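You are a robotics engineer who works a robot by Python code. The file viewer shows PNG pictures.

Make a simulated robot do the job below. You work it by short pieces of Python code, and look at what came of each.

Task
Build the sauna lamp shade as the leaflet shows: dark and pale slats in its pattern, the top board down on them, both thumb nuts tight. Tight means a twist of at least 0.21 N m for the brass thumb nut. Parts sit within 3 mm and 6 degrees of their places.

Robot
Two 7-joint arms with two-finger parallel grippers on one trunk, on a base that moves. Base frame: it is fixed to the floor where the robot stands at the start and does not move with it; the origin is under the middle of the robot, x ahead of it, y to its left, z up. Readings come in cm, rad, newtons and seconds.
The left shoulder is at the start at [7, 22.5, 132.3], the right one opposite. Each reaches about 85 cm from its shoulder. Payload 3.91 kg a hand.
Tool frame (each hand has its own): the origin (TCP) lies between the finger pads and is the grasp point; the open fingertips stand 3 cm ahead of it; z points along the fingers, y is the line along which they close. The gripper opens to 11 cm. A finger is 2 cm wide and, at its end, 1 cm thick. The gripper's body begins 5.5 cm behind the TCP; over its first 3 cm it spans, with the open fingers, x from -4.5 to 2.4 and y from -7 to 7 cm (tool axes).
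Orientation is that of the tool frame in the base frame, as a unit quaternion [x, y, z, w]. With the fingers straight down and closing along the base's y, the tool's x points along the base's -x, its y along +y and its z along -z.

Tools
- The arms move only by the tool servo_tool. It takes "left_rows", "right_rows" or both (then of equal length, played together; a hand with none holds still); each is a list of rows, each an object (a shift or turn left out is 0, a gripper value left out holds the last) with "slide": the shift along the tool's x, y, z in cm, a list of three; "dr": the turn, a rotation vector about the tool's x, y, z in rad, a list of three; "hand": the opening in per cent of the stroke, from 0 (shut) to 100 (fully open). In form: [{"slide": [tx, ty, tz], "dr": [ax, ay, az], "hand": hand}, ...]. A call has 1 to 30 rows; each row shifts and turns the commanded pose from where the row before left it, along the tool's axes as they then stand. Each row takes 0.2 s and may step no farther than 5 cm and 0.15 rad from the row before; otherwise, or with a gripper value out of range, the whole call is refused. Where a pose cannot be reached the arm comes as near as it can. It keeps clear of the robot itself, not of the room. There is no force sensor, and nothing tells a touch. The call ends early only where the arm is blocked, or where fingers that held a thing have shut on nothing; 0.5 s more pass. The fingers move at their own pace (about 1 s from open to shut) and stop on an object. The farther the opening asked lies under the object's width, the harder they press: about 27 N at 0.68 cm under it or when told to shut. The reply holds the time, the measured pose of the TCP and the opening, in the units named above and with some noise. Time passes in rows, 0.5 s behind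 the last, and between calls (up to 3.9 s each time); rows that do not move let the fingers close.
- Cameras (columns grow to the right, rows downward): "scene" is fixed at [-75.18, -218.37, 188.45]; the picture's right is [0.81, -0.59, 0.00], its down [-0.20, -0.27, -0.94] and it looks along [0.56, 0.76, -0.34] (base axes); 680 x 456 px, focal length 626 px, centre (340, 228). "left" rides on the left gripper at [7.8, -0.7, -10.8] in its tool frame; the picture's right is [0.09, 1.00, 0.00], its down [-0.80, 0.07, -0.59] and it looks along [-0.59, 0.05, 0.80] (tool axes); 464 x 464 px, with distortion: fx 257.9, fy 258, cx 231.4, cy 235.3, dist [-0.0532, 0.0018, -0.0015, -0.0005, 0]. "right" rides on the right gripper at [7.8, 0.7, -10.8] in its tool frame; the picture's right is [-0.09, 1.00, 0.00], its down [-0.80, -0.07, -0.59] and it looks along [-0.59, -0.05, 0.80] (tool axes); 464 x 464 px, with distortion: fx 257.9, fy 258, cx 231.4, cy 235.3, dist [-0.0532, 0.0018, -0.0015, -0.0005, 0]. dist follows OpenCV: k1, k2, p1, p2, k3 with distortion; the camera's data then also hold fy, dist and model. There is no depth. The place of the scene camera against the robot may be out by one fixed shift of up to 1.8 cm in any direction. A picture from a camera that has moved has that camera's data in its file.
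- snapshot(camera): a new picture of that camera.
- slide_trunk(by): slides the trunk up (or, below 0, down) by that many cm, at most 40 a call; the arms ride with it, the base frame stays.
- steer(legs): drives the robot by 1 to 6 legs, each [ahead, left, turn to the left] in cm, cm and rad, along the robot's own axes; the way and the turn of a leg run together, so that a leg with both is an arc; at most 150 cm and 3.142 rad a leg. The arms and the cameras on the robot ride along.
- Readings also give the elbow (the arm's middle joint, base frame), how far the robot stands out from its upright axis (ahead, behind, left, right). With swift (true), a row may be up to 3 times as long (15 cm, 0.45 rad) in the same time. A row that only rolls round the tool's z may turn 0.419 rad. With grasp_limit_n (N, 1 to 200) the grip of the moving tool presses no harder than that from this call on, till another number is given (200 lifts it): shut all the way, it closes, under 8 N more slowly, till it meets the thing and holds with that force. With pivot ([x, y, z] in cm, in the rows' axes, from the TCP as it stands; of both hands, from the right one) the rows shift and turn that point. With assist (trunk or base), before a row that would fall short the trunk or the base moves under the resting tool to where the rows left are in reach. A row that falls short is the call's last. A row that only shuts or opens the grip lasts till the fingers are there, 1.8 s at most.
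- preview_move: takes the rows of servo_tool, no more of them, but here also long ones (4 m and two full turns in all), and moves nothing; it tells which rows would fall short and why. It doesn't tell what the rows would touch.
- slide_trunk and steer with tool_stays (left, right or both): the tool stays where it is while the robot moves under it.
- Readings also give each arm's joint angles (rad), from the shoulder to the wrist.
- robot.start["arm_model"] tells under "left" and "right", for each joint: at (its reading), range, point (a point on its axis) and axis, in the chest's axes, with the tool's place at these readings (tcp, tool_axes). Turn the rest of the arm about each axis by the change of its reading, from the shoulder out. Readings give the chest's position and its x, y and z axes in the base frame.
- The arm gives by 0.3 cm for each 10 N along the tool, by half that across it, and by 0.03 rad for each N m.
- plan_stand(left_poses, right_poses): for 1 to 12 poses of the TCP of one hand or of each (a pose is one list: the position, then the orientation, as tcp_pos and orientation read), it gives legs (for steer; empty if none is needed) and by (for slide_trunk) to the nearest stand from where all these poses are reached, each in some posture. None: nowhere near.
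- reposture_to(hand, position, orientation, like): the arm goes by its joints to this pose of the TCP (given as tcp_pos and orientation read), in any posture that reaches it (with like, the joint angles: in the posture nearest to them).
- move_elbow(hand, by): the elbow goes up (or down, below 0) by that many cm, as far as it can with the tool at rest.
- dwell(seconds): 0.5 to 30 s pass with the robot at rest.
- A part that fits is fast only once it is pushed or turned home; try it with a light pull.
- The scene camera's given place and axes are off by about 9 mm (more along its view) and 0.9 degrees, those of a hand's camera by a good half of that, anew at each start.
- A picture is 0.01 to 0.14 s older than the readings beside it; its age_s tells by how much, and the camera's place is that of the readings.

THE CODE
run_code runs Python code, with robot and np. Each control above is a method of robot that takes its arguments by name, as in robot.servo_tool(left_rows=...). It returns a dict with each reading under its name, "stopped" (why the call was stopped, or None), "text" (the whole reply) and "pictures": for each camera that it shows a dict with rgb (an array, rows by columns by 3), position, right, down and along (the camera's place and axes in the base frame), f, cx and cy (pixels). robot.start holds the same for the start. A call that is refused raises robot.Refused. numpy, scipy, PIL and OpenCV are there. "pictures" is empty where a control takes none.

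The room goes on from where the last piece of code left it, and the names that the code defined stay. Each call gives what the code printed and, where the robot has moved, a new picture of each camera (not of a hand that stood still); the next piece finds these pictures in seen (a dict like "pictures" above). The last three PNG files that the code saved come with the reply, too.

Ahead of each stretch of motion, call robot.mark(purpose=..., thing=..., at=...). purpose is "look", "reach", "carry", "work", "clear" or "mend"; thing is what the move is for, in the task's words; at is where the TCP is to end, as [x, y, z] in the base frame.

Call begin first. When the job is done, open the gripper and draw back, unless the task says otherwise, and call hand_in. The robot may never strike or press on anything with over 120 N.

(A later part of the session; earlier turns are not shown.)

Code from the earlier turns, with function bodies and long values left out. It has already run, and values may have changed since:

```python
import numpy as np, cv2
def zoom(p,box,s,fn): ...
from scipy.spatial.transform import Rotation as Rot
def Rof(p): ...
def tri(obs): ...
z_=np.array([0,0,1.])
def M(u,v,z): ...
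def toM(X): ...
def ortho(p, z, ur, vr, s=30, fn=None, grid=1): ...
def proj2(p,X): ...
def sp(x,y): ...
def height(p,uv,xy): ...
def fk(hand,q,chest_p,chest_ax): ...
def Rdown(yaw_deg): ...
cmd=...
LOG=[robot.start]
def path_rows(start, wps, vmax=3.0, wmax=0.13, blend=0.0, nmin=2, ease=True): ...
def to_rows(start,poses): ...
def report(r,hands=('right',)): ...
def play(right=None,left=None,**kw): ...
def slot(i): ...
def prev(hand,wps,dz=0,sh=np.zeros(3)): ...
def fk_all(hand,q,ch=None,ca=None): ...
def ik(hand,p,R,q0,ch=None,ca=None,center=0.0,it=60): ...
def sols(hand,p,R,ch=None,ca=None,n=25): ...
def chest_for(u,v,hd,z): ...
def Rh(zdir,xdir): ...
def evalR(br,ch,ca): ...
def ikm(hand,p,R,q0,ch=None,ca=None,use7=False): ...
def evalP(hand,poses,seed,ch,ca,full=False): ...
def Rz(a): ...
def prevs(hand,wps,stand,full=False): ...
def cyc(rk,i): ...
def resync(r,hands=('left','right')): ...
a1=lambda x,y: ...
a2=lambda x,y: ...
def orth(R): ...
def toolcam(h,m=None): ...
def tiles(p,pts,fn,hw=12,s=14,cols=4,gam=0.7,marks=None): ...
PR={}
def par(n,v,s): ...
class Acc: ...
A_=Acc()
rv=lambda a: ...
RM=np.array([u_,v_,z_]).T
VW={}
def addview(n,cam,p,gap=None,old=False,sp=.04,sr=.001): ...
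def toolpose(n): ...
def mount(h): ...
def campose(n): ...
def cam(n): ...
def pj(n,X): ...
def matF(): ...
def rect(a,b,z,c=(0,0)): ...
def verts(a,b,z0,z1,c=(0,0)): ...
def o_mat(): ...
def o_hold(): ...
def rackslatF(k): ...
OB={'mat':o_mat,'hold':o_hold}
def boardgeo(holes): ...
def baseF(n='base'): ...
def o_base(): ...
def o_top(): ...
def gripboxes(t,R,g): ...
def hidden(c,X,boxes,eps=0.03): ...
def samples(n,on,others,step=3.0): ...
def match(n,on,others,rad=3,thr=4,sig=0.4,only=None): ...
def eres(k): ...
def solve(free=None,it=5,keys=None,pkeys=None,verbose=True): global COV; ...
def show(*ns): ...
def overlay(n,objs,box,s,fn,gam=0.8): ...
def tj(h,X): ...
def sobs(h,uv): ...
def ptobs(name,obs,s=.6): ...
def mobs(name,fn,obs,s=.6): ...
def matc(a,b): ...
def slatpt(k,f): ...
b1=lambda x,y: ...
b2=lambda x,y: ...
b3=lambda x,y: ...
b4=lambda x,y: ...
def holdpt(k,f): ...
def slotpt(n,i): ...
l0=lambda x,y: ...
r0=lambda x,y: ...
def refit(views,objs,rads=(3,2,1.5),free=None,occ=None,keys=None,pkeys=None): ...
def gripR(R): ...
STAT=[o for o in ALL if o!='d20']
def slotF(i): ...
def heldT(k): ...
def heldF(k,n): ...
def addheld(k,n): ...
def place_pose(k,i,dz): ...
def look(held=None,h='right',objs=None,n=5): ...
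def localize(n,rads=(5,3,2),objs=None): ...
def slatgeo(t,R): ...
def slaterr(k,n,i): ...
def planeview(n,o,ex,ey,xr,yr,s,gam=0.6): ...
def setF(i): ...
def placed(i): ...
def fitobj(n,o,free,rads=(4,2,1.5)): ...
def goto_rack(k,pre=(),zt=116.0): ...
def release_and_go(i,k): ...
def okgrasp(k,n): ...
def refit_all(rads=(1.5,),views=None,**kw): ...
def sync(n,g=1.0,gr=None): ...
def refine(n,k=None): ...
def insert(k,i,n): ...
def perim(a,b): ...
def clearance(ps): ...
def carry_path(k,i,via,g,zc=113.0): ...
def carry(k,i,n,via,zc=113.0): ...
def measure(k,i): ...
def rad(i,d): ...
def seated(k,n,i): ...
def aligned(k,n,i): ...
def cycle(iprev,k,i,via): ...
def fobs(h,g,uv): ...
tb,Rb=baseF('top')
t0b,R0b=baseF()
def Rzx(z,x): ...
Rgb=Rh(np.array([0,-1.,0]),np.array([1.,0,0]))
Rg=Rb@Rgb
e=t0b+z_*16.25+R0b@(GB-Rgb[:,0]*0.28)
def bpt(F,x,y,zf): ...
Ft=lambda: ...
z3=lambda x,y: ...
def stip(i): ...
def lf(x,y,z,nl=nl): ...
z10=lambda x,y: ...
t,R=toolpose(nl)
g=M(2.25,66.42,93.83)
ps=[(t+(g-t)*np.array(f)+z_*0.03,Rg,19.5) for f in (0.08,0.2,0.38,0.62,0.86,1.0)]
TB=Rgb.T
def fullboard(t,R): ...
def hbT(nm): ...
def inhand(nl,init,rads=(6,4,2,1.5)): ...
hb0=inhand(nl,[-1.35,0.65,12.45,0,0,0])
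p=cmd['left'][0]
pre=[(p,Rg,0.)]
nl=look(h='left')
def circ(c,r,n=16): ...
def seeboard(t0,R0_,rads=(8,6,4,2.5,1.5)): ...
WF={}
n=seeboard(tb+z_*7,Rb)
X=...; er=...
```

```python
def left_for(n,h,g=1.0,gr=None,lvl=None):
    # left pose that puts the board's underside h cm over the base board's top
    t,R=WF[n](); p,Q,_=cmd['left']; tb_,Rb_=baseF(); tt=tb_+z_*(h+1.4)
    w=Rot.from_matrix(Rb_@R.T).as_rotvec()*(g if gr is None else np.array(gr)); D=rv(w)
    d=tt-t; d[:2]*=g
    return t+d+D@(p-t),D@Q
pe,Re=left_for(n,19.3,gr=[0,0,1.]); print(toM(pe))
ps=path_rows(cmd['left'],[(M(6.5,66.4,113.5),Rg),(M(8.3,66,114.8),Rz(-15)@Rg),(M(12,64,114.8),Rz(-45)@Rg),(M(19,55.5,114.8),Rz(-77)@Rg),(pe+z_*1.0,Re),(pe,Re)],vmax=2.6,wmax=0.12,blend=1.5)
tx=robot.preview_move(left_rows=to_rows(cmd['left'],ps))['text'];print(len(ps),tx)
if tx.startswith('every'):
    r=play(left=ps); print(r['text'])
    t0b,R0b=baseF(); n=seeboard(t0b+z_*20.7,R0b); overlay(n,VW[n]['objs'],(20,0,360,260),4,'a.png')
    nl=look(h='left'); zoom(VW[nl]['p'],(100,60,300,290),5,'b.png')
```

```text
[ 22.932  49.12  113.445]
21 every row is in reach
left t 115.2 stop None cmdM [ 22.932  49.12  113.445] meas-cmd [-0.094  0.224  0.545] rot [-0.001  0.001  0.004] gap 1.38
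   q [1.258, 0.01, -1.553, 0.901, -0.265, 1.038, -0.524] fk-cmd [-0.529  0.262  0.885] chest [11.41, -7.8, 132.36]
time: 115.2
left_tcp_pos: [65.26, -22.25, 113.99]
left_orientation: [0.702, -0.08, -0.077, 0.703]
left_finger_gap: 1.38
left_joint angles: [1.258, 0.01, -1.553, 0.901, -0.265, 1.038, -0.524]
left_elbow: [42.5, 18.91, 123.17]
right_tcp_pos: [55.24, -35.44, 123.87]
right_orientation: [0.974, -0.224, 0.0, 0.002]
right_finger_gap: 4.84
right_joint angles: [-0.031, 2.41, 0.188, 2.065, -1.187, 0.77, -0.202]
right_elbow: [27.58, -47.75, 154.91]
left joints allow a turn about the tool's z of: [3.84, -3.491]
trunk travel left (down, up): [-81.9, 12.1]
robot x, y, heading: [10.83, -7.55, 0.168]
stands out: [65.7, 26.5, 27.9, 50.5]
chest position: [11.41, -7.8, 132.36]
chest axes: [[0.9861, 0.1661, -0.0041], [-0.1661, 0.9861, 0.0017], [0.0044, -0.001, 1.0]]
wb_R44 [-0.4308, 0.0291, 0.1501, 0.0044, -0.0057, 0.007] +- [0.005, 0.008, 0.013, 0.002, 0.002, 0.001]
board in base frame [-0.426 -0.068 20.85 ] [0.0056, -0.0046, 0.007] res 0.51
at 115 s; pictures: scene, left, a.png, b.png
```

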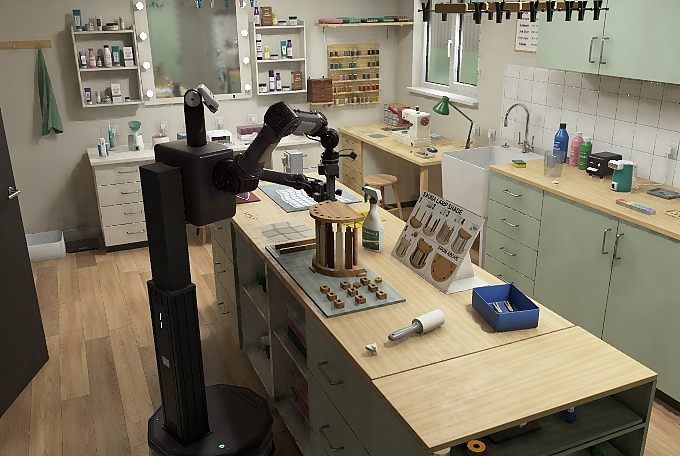

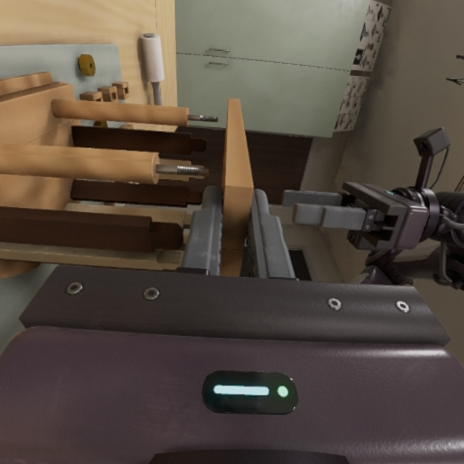

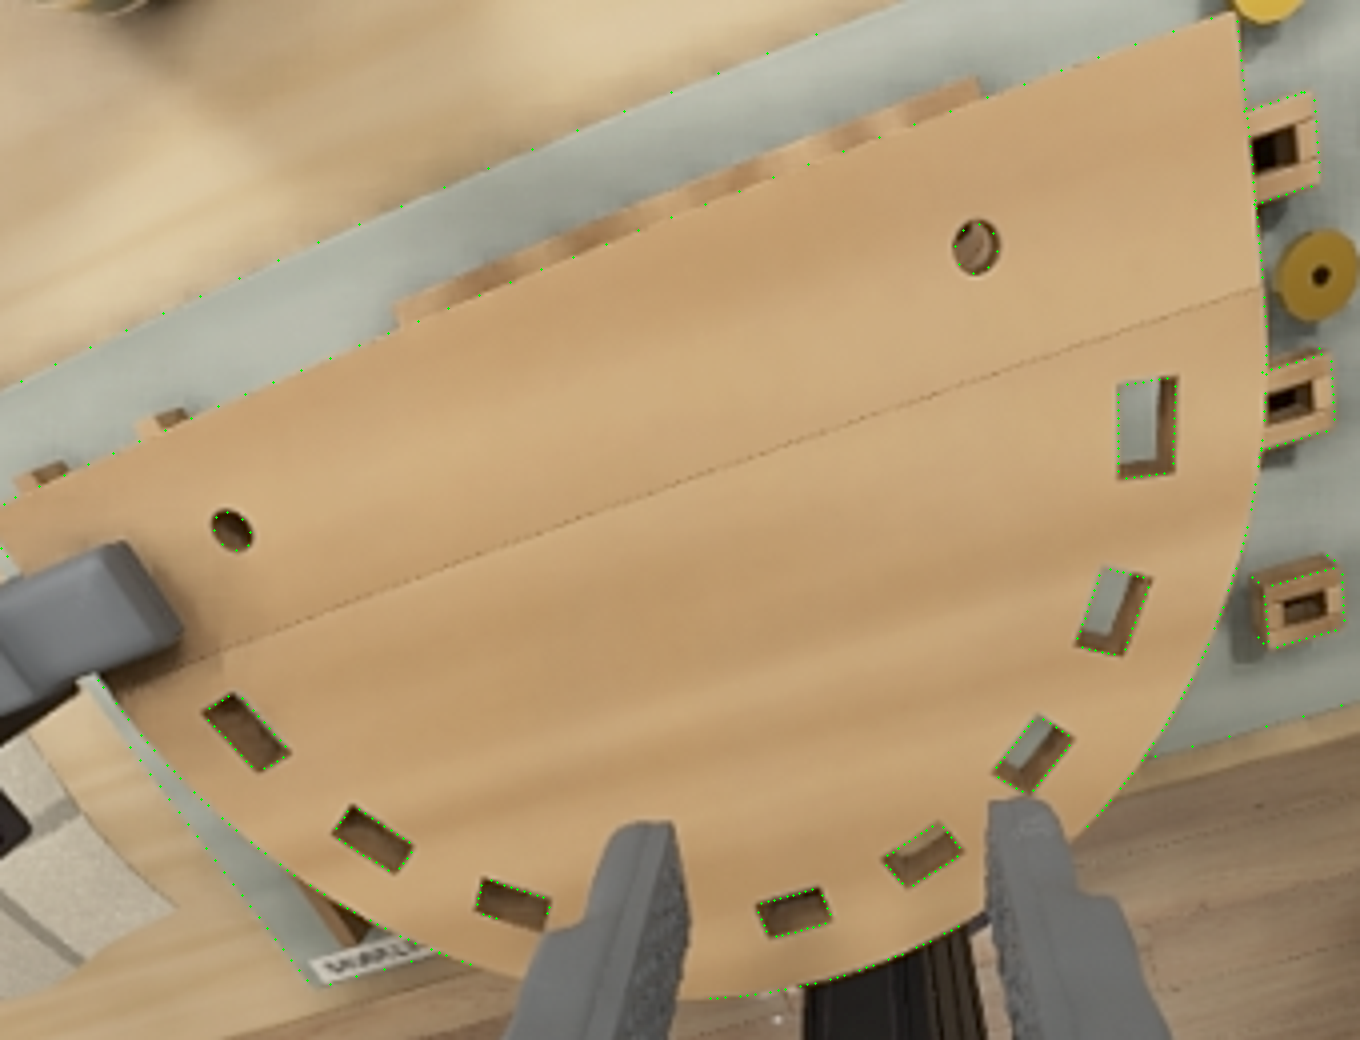

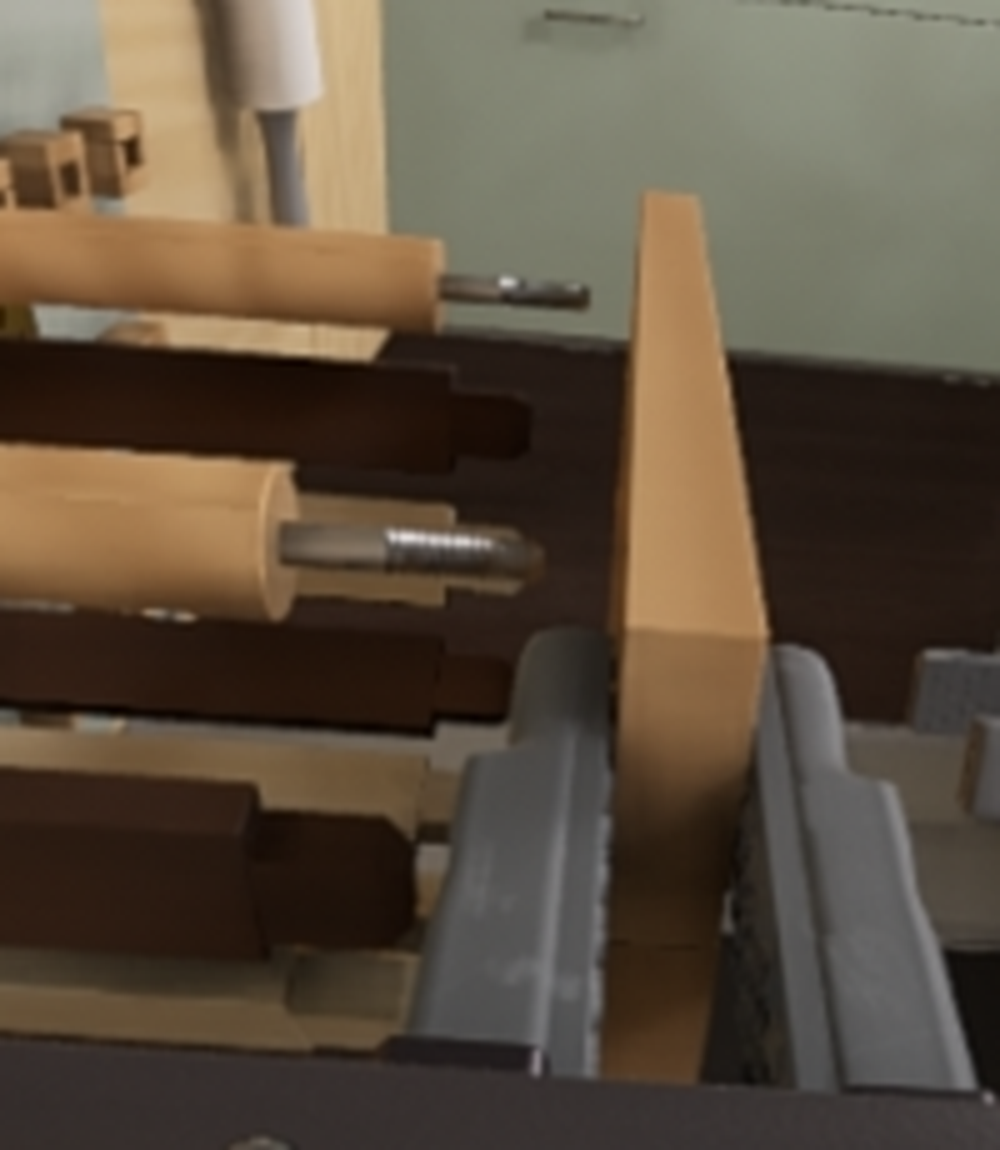

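```python
par('tsz',[1.05,1.65,0.36],[.1,.1,.05])
def boardgeo(holes):
    Rb,bk,rs,pit,sa,sb,hv,hu,hr=A_['bsz']
    if holes: sa,sb,hr=A_['tsz']
    a=np.radians(np.linspace(-90,90,49)); q=np.c_[-Rb*np.cos(a),Rb*np.sin(a),0*a]
    q=np.vstack([q,[bk,Rb,0],[bk,-Rb,0]]); S=[np.stack([q,np.roll(q,-1,0)],1)]
    r0=rect(sa,sb,0,(-rs,0))
    for i in range(9): S.append(r0@rv([0,0,-np.radians(pit*(4-i))]).T)
    if holes:
        a=np.radians(np.arange(0,360,45)); 
        for sg in (1,-1):
            q=np.c_[hu+hr*np.cos(a)/.924,sg*hv+hr*np.sin(a)/.924,0*a]; S.append(np.stack([q,np.roll(q,-1,0)],1))
    return np.vstack(S)
def berr(n):
    t,R=WF[n](); tb_,Rb_=baseF()
    print('board in base frame',Rb_.T@(t-tb_),Rot.from_matrix(Rb_.T@R).as_rotvec().round(4).tolist(),'holes',[Rb_.T@(t+R@[2,s*7.5,-1.4]-tb_)-[2,s*7.5,0] for s in (1,-1)])
for it in range(2):
    match(n,'W'+n,VW[n]['objs'],1.5,sig=.45,only=list(range(len(boardgeo(True)))))
    solve(['tsz','wb_'+n],it=3,keys=[(n,'W'+n)],pkeys=[])
show('tsz'); berr(n)
localize(n,rads=(1.5,),objs=[o for o in VW[n]['objs'] if o[0]!='W']); show('v_'+n); solve(['wb_'+n],it=3,keys=[(n,'W'+n)],pkeys=[]); berr(n)
for k in ('R36','R39','R41','R43','R44'):
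    c,R=campose(k); print(k,toM(c),(RM.T@Rot.from_matrix(R@campose('R36')[1].T).as_rotvec()).round(4).tolist())
pe,Re=left_for(n,18.7,g=0.9,gr=[.5,.5,.8]); p,Q,_=cmd['left']
w=Rot.from_matrix(Re@Q.T).as_rotvec()
r=play(left=[(p+(pe-p)*f,rv(w*f)@Q,0.) for f in (0.5,1.0)])
n=seeboard(t0b+z_*20.1,R0b); berr(n); overlay(n,VW[n]['objs'],(200,20,340,140),8,'a.png')
nl=look(h='left'); zoom(VW[nl]['p'],(130,90,270,250),6,'b.png')
tiles([VW['R36']['p']]*2+[VW[n]['p']]*2,[pj(k,t0b+R0b@[2,s*7.5,18.34])[0] for k in ('R36',n) for s in (1,-1)],'c.png')
```

```text
n 225 med 0.2 out 0.0
n 228 med 0.2 out 0.0
tsz [1.0974, 1.7026, 0.401] +- [0.011, 0.013, 0.008]
board in base frame [-0.424 -0.072 20.846] [0.0062, -0.0042, 0.0071] holes [array([-0.472, -0.049, 19.5  ]), array([-0.365, -0.049, 19.407])]
v_R44 [-0.0731, -0.037, 0.0876, 0.0004, 0.0006, -0.0007] +- [0.053, 0.054, 0.036, 0.001, 0.002, 0.001]
n 228 med 0.2 out 0.0
board in base frame [-0.425 -0.074 20.845] [0.0062, -0.0042, 0.0071] holes [array([-0.472, -0.051, 19.501]), array([-0.365, -0.051, 19.407])]
R36 [ 24.557  31.419 134.981] [0.0, 0.0, 0.0]
R39 [ 24.05   31.273 135.196] [0.0018, -0.0043, -0.0005]
R41 [ 24.073  31.273 135.198] [0.0017, -0.0043, -0.0006]
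R43 [ 24.07   31.267 135.2  ] [0.0021, -0.004, -0.0005]
R44 [ 24.158  31.257 135.135] [0.0022, -0.0015, -0.0009]
left t 116.1 stop None cmdM [ 23.384  49.169 112.657] meas-cmd [-0.069  0.146  0.653] rot [ 0.005 -0.001  0.006] gap 1.38
   q [1.258, -0.024, -1.571, 0.831, -0.26, 1.082, -0.529] fk-cmd [-0.444  0.341  0.892] chest [11.43, -7.83, 132.36]
wb_R46 [-0.0568, -0.0428, 0.0014, 0.0049, -0.0054, -0.0007] +- [0.005, 0.008, 0.013, 0.002, 0.002, 0.001]
board in base frame [-0.046 -0.054 20.101] [0.006, -0.0042, -0.0007] res 0.25
board in base frame [-0.046 -0.054 20.101] [0.006, -0.0042, -0.0007] holes [array([-0.035, -0.048, 18.755]), array([-0.045, -0.047, 18.665])]
at 116 s; pictures: scene, left, a.png, b.png, c.png
```

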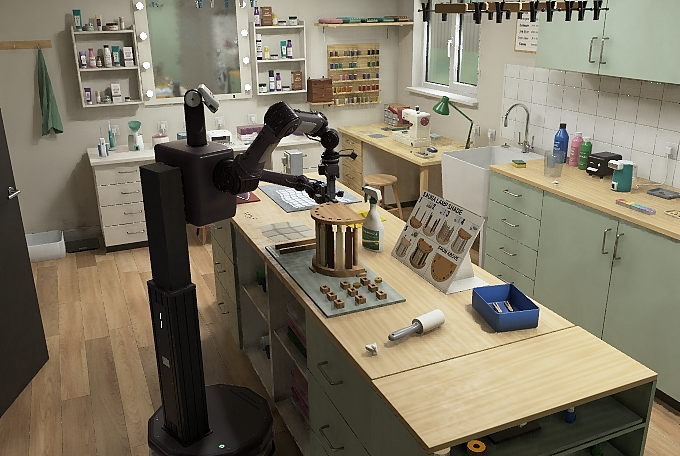

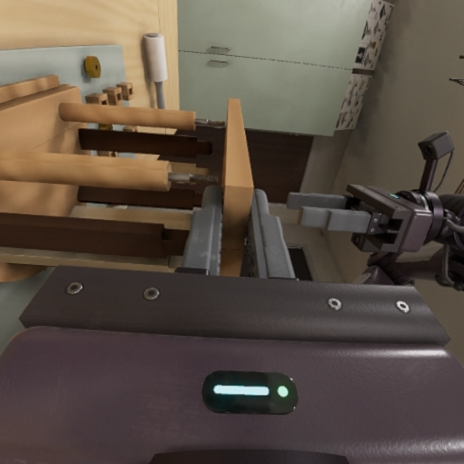

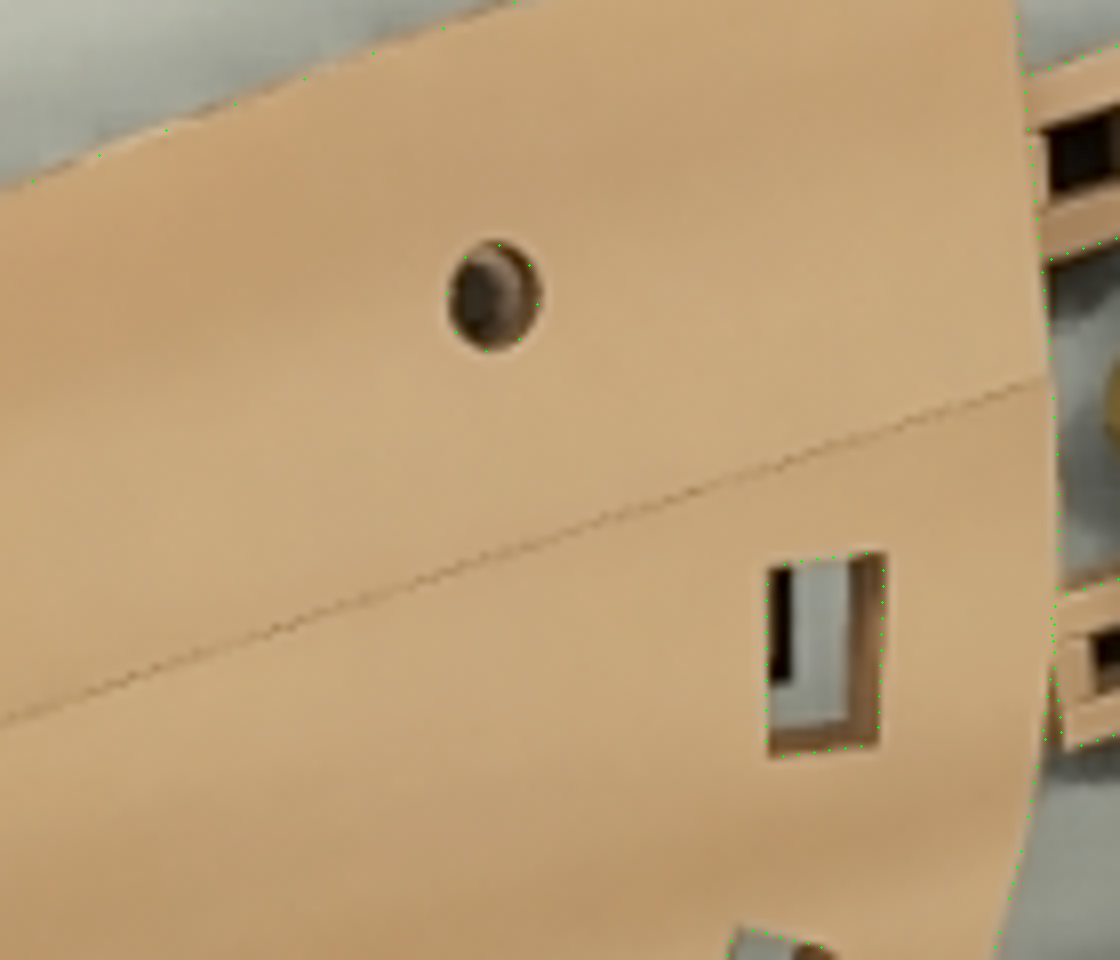

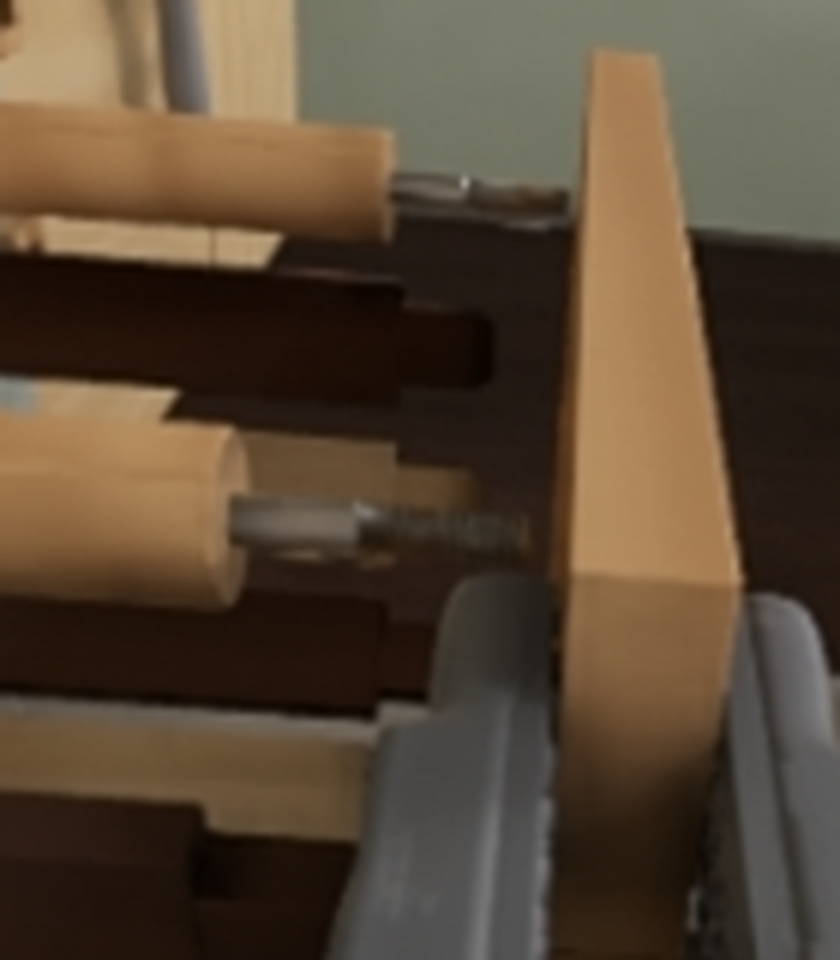

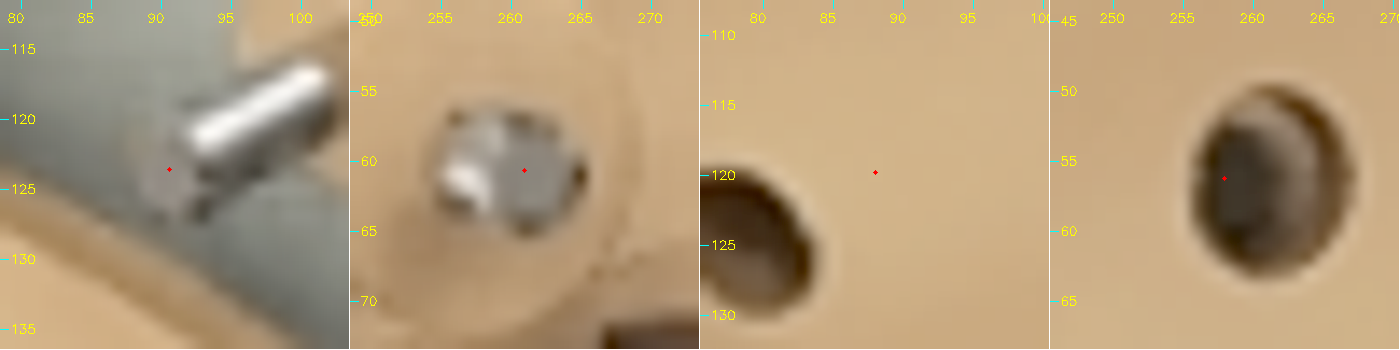

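```python
def lower(n,h,fr,g=0.9,gr=(.4,.4,.8)):
    pe,Re=left_for(n,h,g=g,gr=list(gr)); p,Q,_=cmd['left']; w=Rot.from_matrix(Re@Q.T).as_rotvec()
    r=play(left=[(np.r_[pe[:2],p[2]+(pe[2]-p[2])*f],Re,0.) for f in fr])
    n=seeboard(t0b+z_*(h+1.4),R0b); berr(n); overlay(n,VW[n]['objs'],(20,0,360,260),4,'a.png')
    nl=look(h='left'); zoom(VW[nl]['p'],(130,90,290,250),6,'b.png'); return n
n=lower(n,17.3,(0.12,0.35,0.65,1.0))
```

```text
left t 117.8 stop None cmdM [ 23.417  49.216 111.222] meas-cmd [-0.237  0.202  0.488] rot [-0.    -0.003  0.002] gap 1.38
   q [1.234, -0.045, -1.587, 0.782, -0.246, 1.11, -0.541] fk-cmd [-0.444  0.394  0.704] chest [11.43, -7.84, 132.36]
wb_R48 [-0.0008, 0.0628, -0.0549, -0.0007, -0.0001, -0.0012] +- [0.005, 0.009, 0.017, 0.002, 0.002, 0.001]
board in base frame [-0.015  0.061 18.645] [-0.0007, -0.0003, -0.0012] res 0.24
board in base frame [-0.015  0.061 18.645] [-0.0007, -0.0003, -0.0012] holes [array([-0.005,  0.058, 17.241]), array([-0.023,  0.058, 17.251])]
at 118 s; pictures: scene, left, a.png, b.png
```

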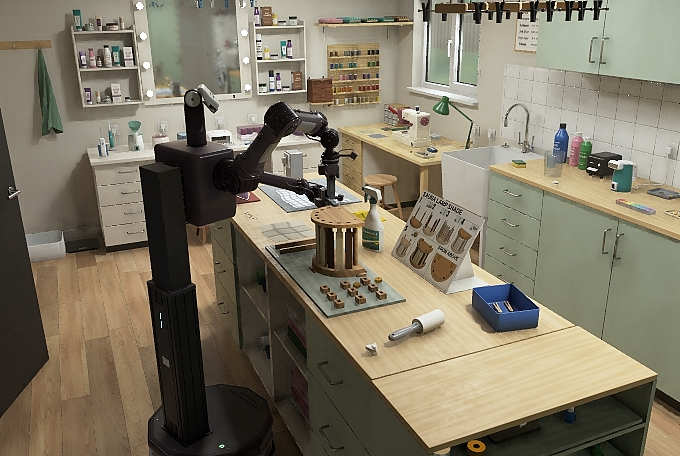

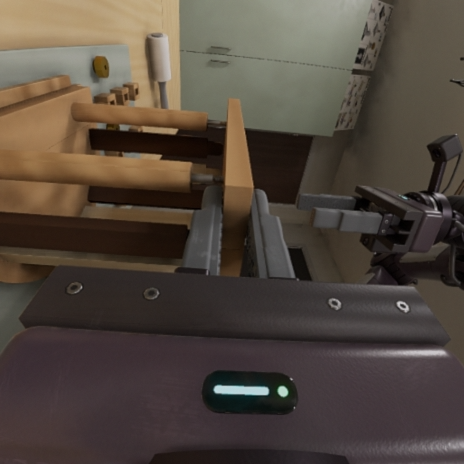

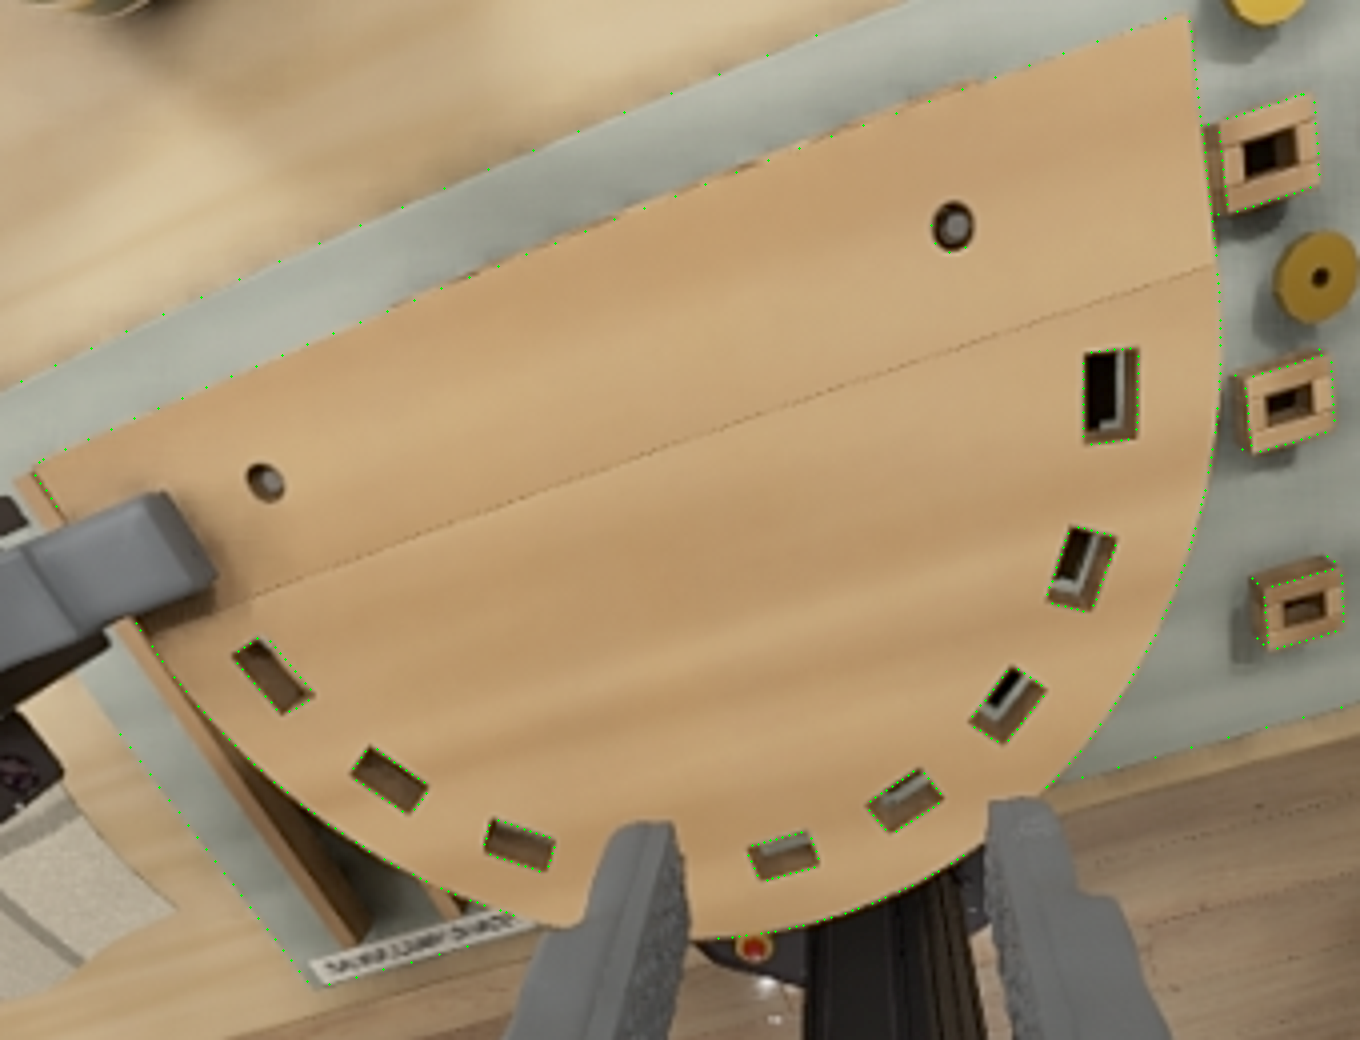

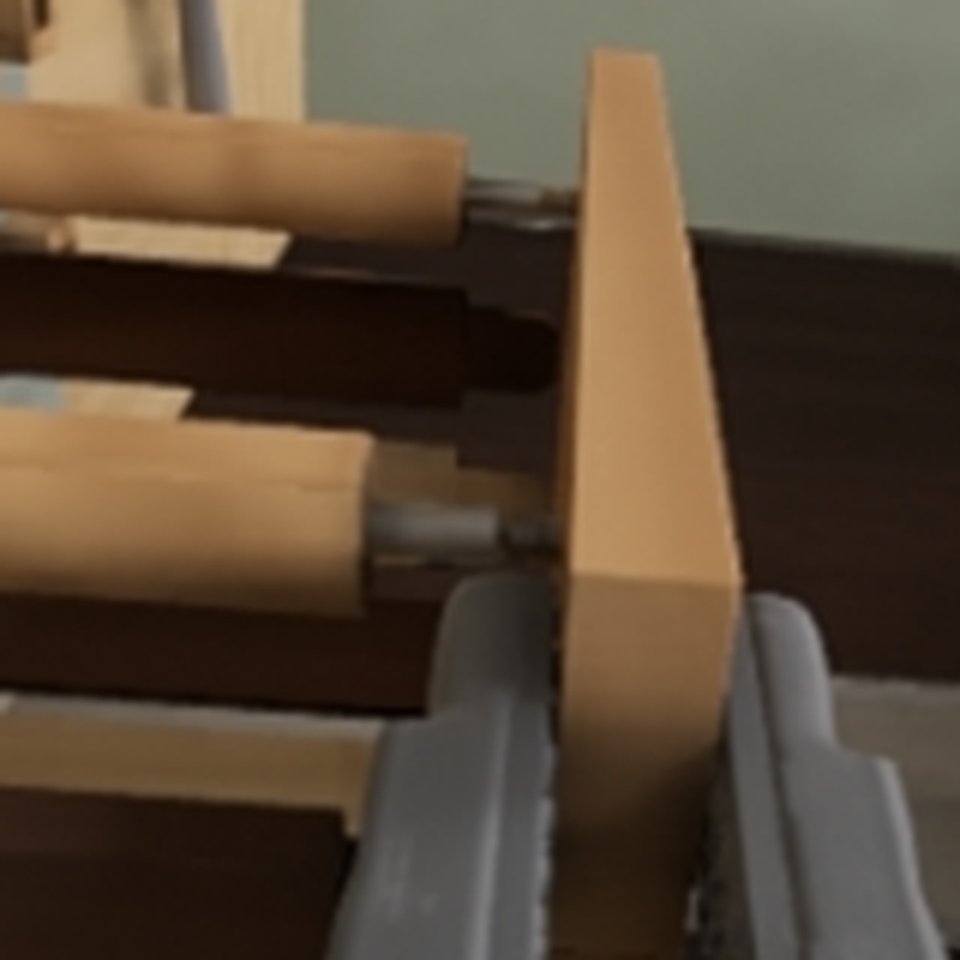

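```python
n=lower(n,14.95,(0.12,0.26,0.42,0.62,0.84,1.0),g=0.6,gr=(0,0,.5))
```

```text
left t 119.1 stop None cmdM [ 23.418  49.181 108.927] meas-cmd [-0.201  0.399  0.573] rot [-0.003 -0.004  0.002] gap 1.38
   q [1.203, -0.08, -1.613, 0.707, -0.223, 1.15, -0.56] fk-cmd [-0.47   0.46   0.798] chest [11.41, -7.84, 132.36]
wb_R50 [-0.0516, 0.0686, 0.234, -0.0009, 0.0038, -0.0019] +- [0.006, 0.01, 0.02, 0.003, 0.003, 0.001]
board in base frame [-0.066  0.055 16.584] [-0.0017, 0.0035, -0.0019] res 0.31
board in base frame [-0.066  0.055 16.584] [-0.0017, 0.0035, -0.0019] holes [array([-0.056,  0.049, 15.164]), array([-0.085,  0.049, 15.19 ])]
at 119 s; pictures: scene, left, a.png, b.png
```

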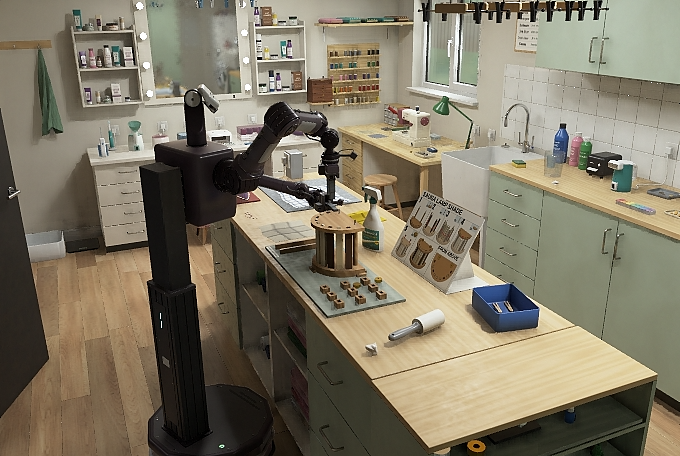

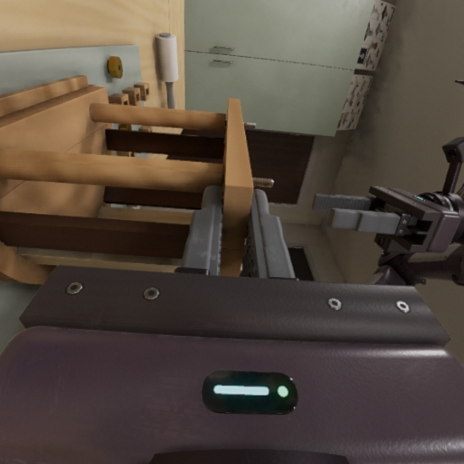

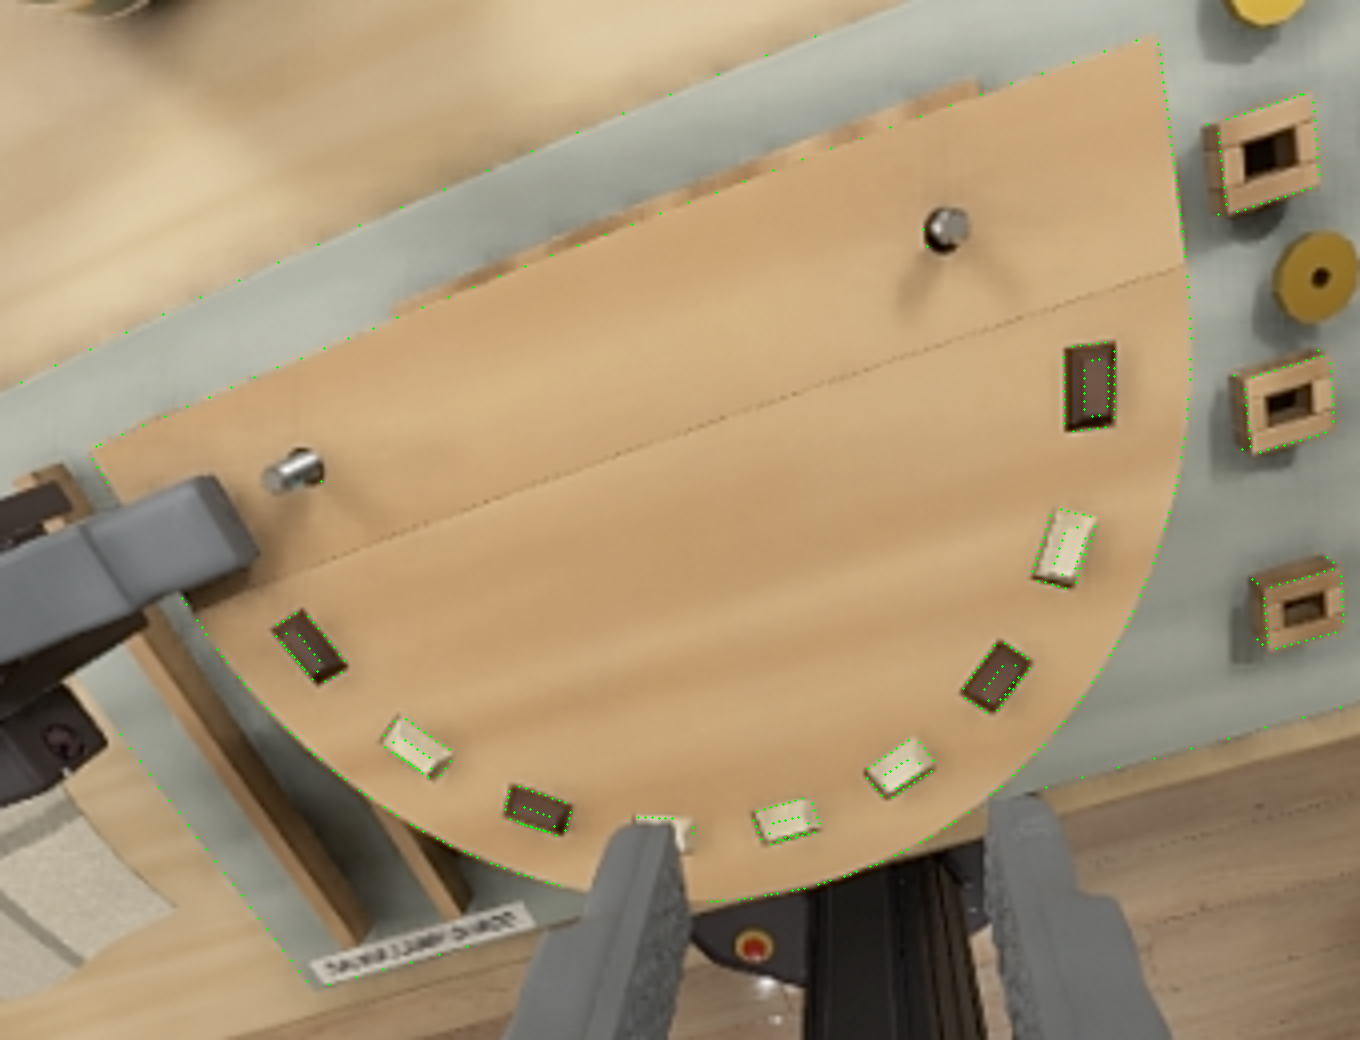

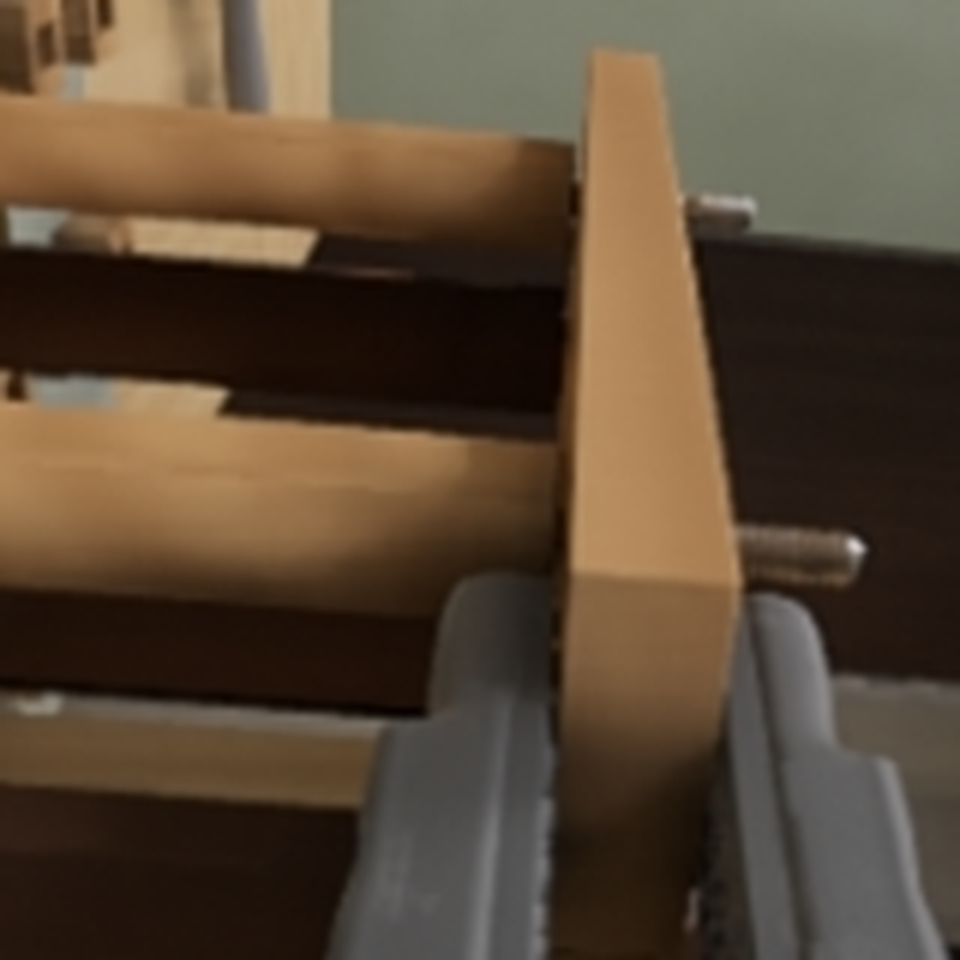

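```python
p,Q,_=cmd['left']; pe=p-Q[:,2]*5.8+z_*2.3
robot.mark(purpose='clear',thing='top board',at=pe.tolist())
pre=[(p,Q,26.)]
r=play(left=pre+path_rows(pre[0],[(p-Q[:,2]*4.4,Q),(pe,Q)],vmax=2.0,blend=0.6))
n=seeboard(t0b+z_*16.45,R0b); berr(n); NB=n
nl=look(h='left'); zoom(VW[nl]['p'],(130,70,290,250),6,'b.png')
par('nsz',[1.4,1.2,0.3],[.2,.6,.1])
def o_nut(k):
    c=A_['n_'+k]; r,h,rh=A_['nsz']; t=M(c[0],c[1],A_['mat'][2]+h)
    return np.vstack([circ(t,r,24),circ(t,rh,8)]),[]
for k,o in (('a',[('R15',(80+574/3,40+282/3)),('R36',(20+993/3,214/3))]),('b',[('R15',(80+307/3,40+326/3)),('R16',(90+798/3.5,20+91/3.5))])):
    X,er=tri([(cam(a),np.array(b)-.5) for a,b in o]); print(k,toM(X),er); par('n_'+k,toM(X)[:2],1); OB['n'+k]=lambda k=k:o_nut(k)
PR['nsz'][0][1]=X[2]-A_['mat'][2]
vs=['R2','R12','R15','R16','R24','R27','R33','R34','R36']
for rd in (3,2,1.5):
    for v in vs:
        for o in ('na','nb'): match(v,o,VW[v]['objs'],rd)
    solve(['nsz','n_a','n_b'],keys=[(v,o) for v in vs for o in ('na','nb')],pkeys=[])
show('nsz','n_a','n_b','grid','hsz','mat')
tiles([VW[k]['p'] for k in ('R15','R15','R16','R34','R33','R33','L45','L47')],[pj(k,M(*A_['n_'+o],92))[0] for k,o in (('R15','a'),('R15','b'),('R16','b'),('R34','a'),('R33','a'),('R33','b'),('L45','b'),('L47','b'))],'a.png',hw=22,s=8)
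```

```text
left t 121.8 stop None cmdM [ 23.499  54.98  111.195] meas-cmd [-0.167  0.223  0.385] rot [ 0.004 -0.002  0.003] gap 2.88
   q [1.253, 0.063, -1.599, 0.815, -0.255, 1.187, -0.548] fk-cmd [-0.569  0.364  0.672] chest [11.4, -7.78, 132.36]
wb_R52 [-0.0652, 0.0839, -0.0092, 0.0016, 0.0028, 0.0024] +- [0.006, 0.011, 0.018, 0.003, 0.002, 0.001]
board in base frame [-0.082  0.067 16.441] [0.001, 0.0031, 0.0024] res 0.34
board in base frame [-0.082  0.067 16.441] [0.001, 0.0031, 0.0024] holes [array([-0.105,  0.073, 15.042]), array([-0.068,  0.074, 15.027])]
a [17.436 15.384 92.289] [0.0, 0.0]
b [26.673 16.105 92.339] [0.01, 0.01]
n 426 med 0.28 out 0.0
n 426 med 0.28 out 0.0
n 426 med 0.27 out 0.0
nsz [1.4156, 1.6422, 0.2935] +- [0.003, 0.009, 0.005]
n_a [17.4206, 15.3948] +- [0.005, 0.005]
n_b [26.6453, 16.1136] +- [0.006, 0.006]
grid [6.137, 4.3307, 8.0936, 6.3954] +- 
hsz [2.7174, 3.1552, 2.2054] +- 
mat [-0.7553, 0.0006, 90.7293, -0.0072] +-
at 122 s; pictures: scene, left, b.png, a.png
```

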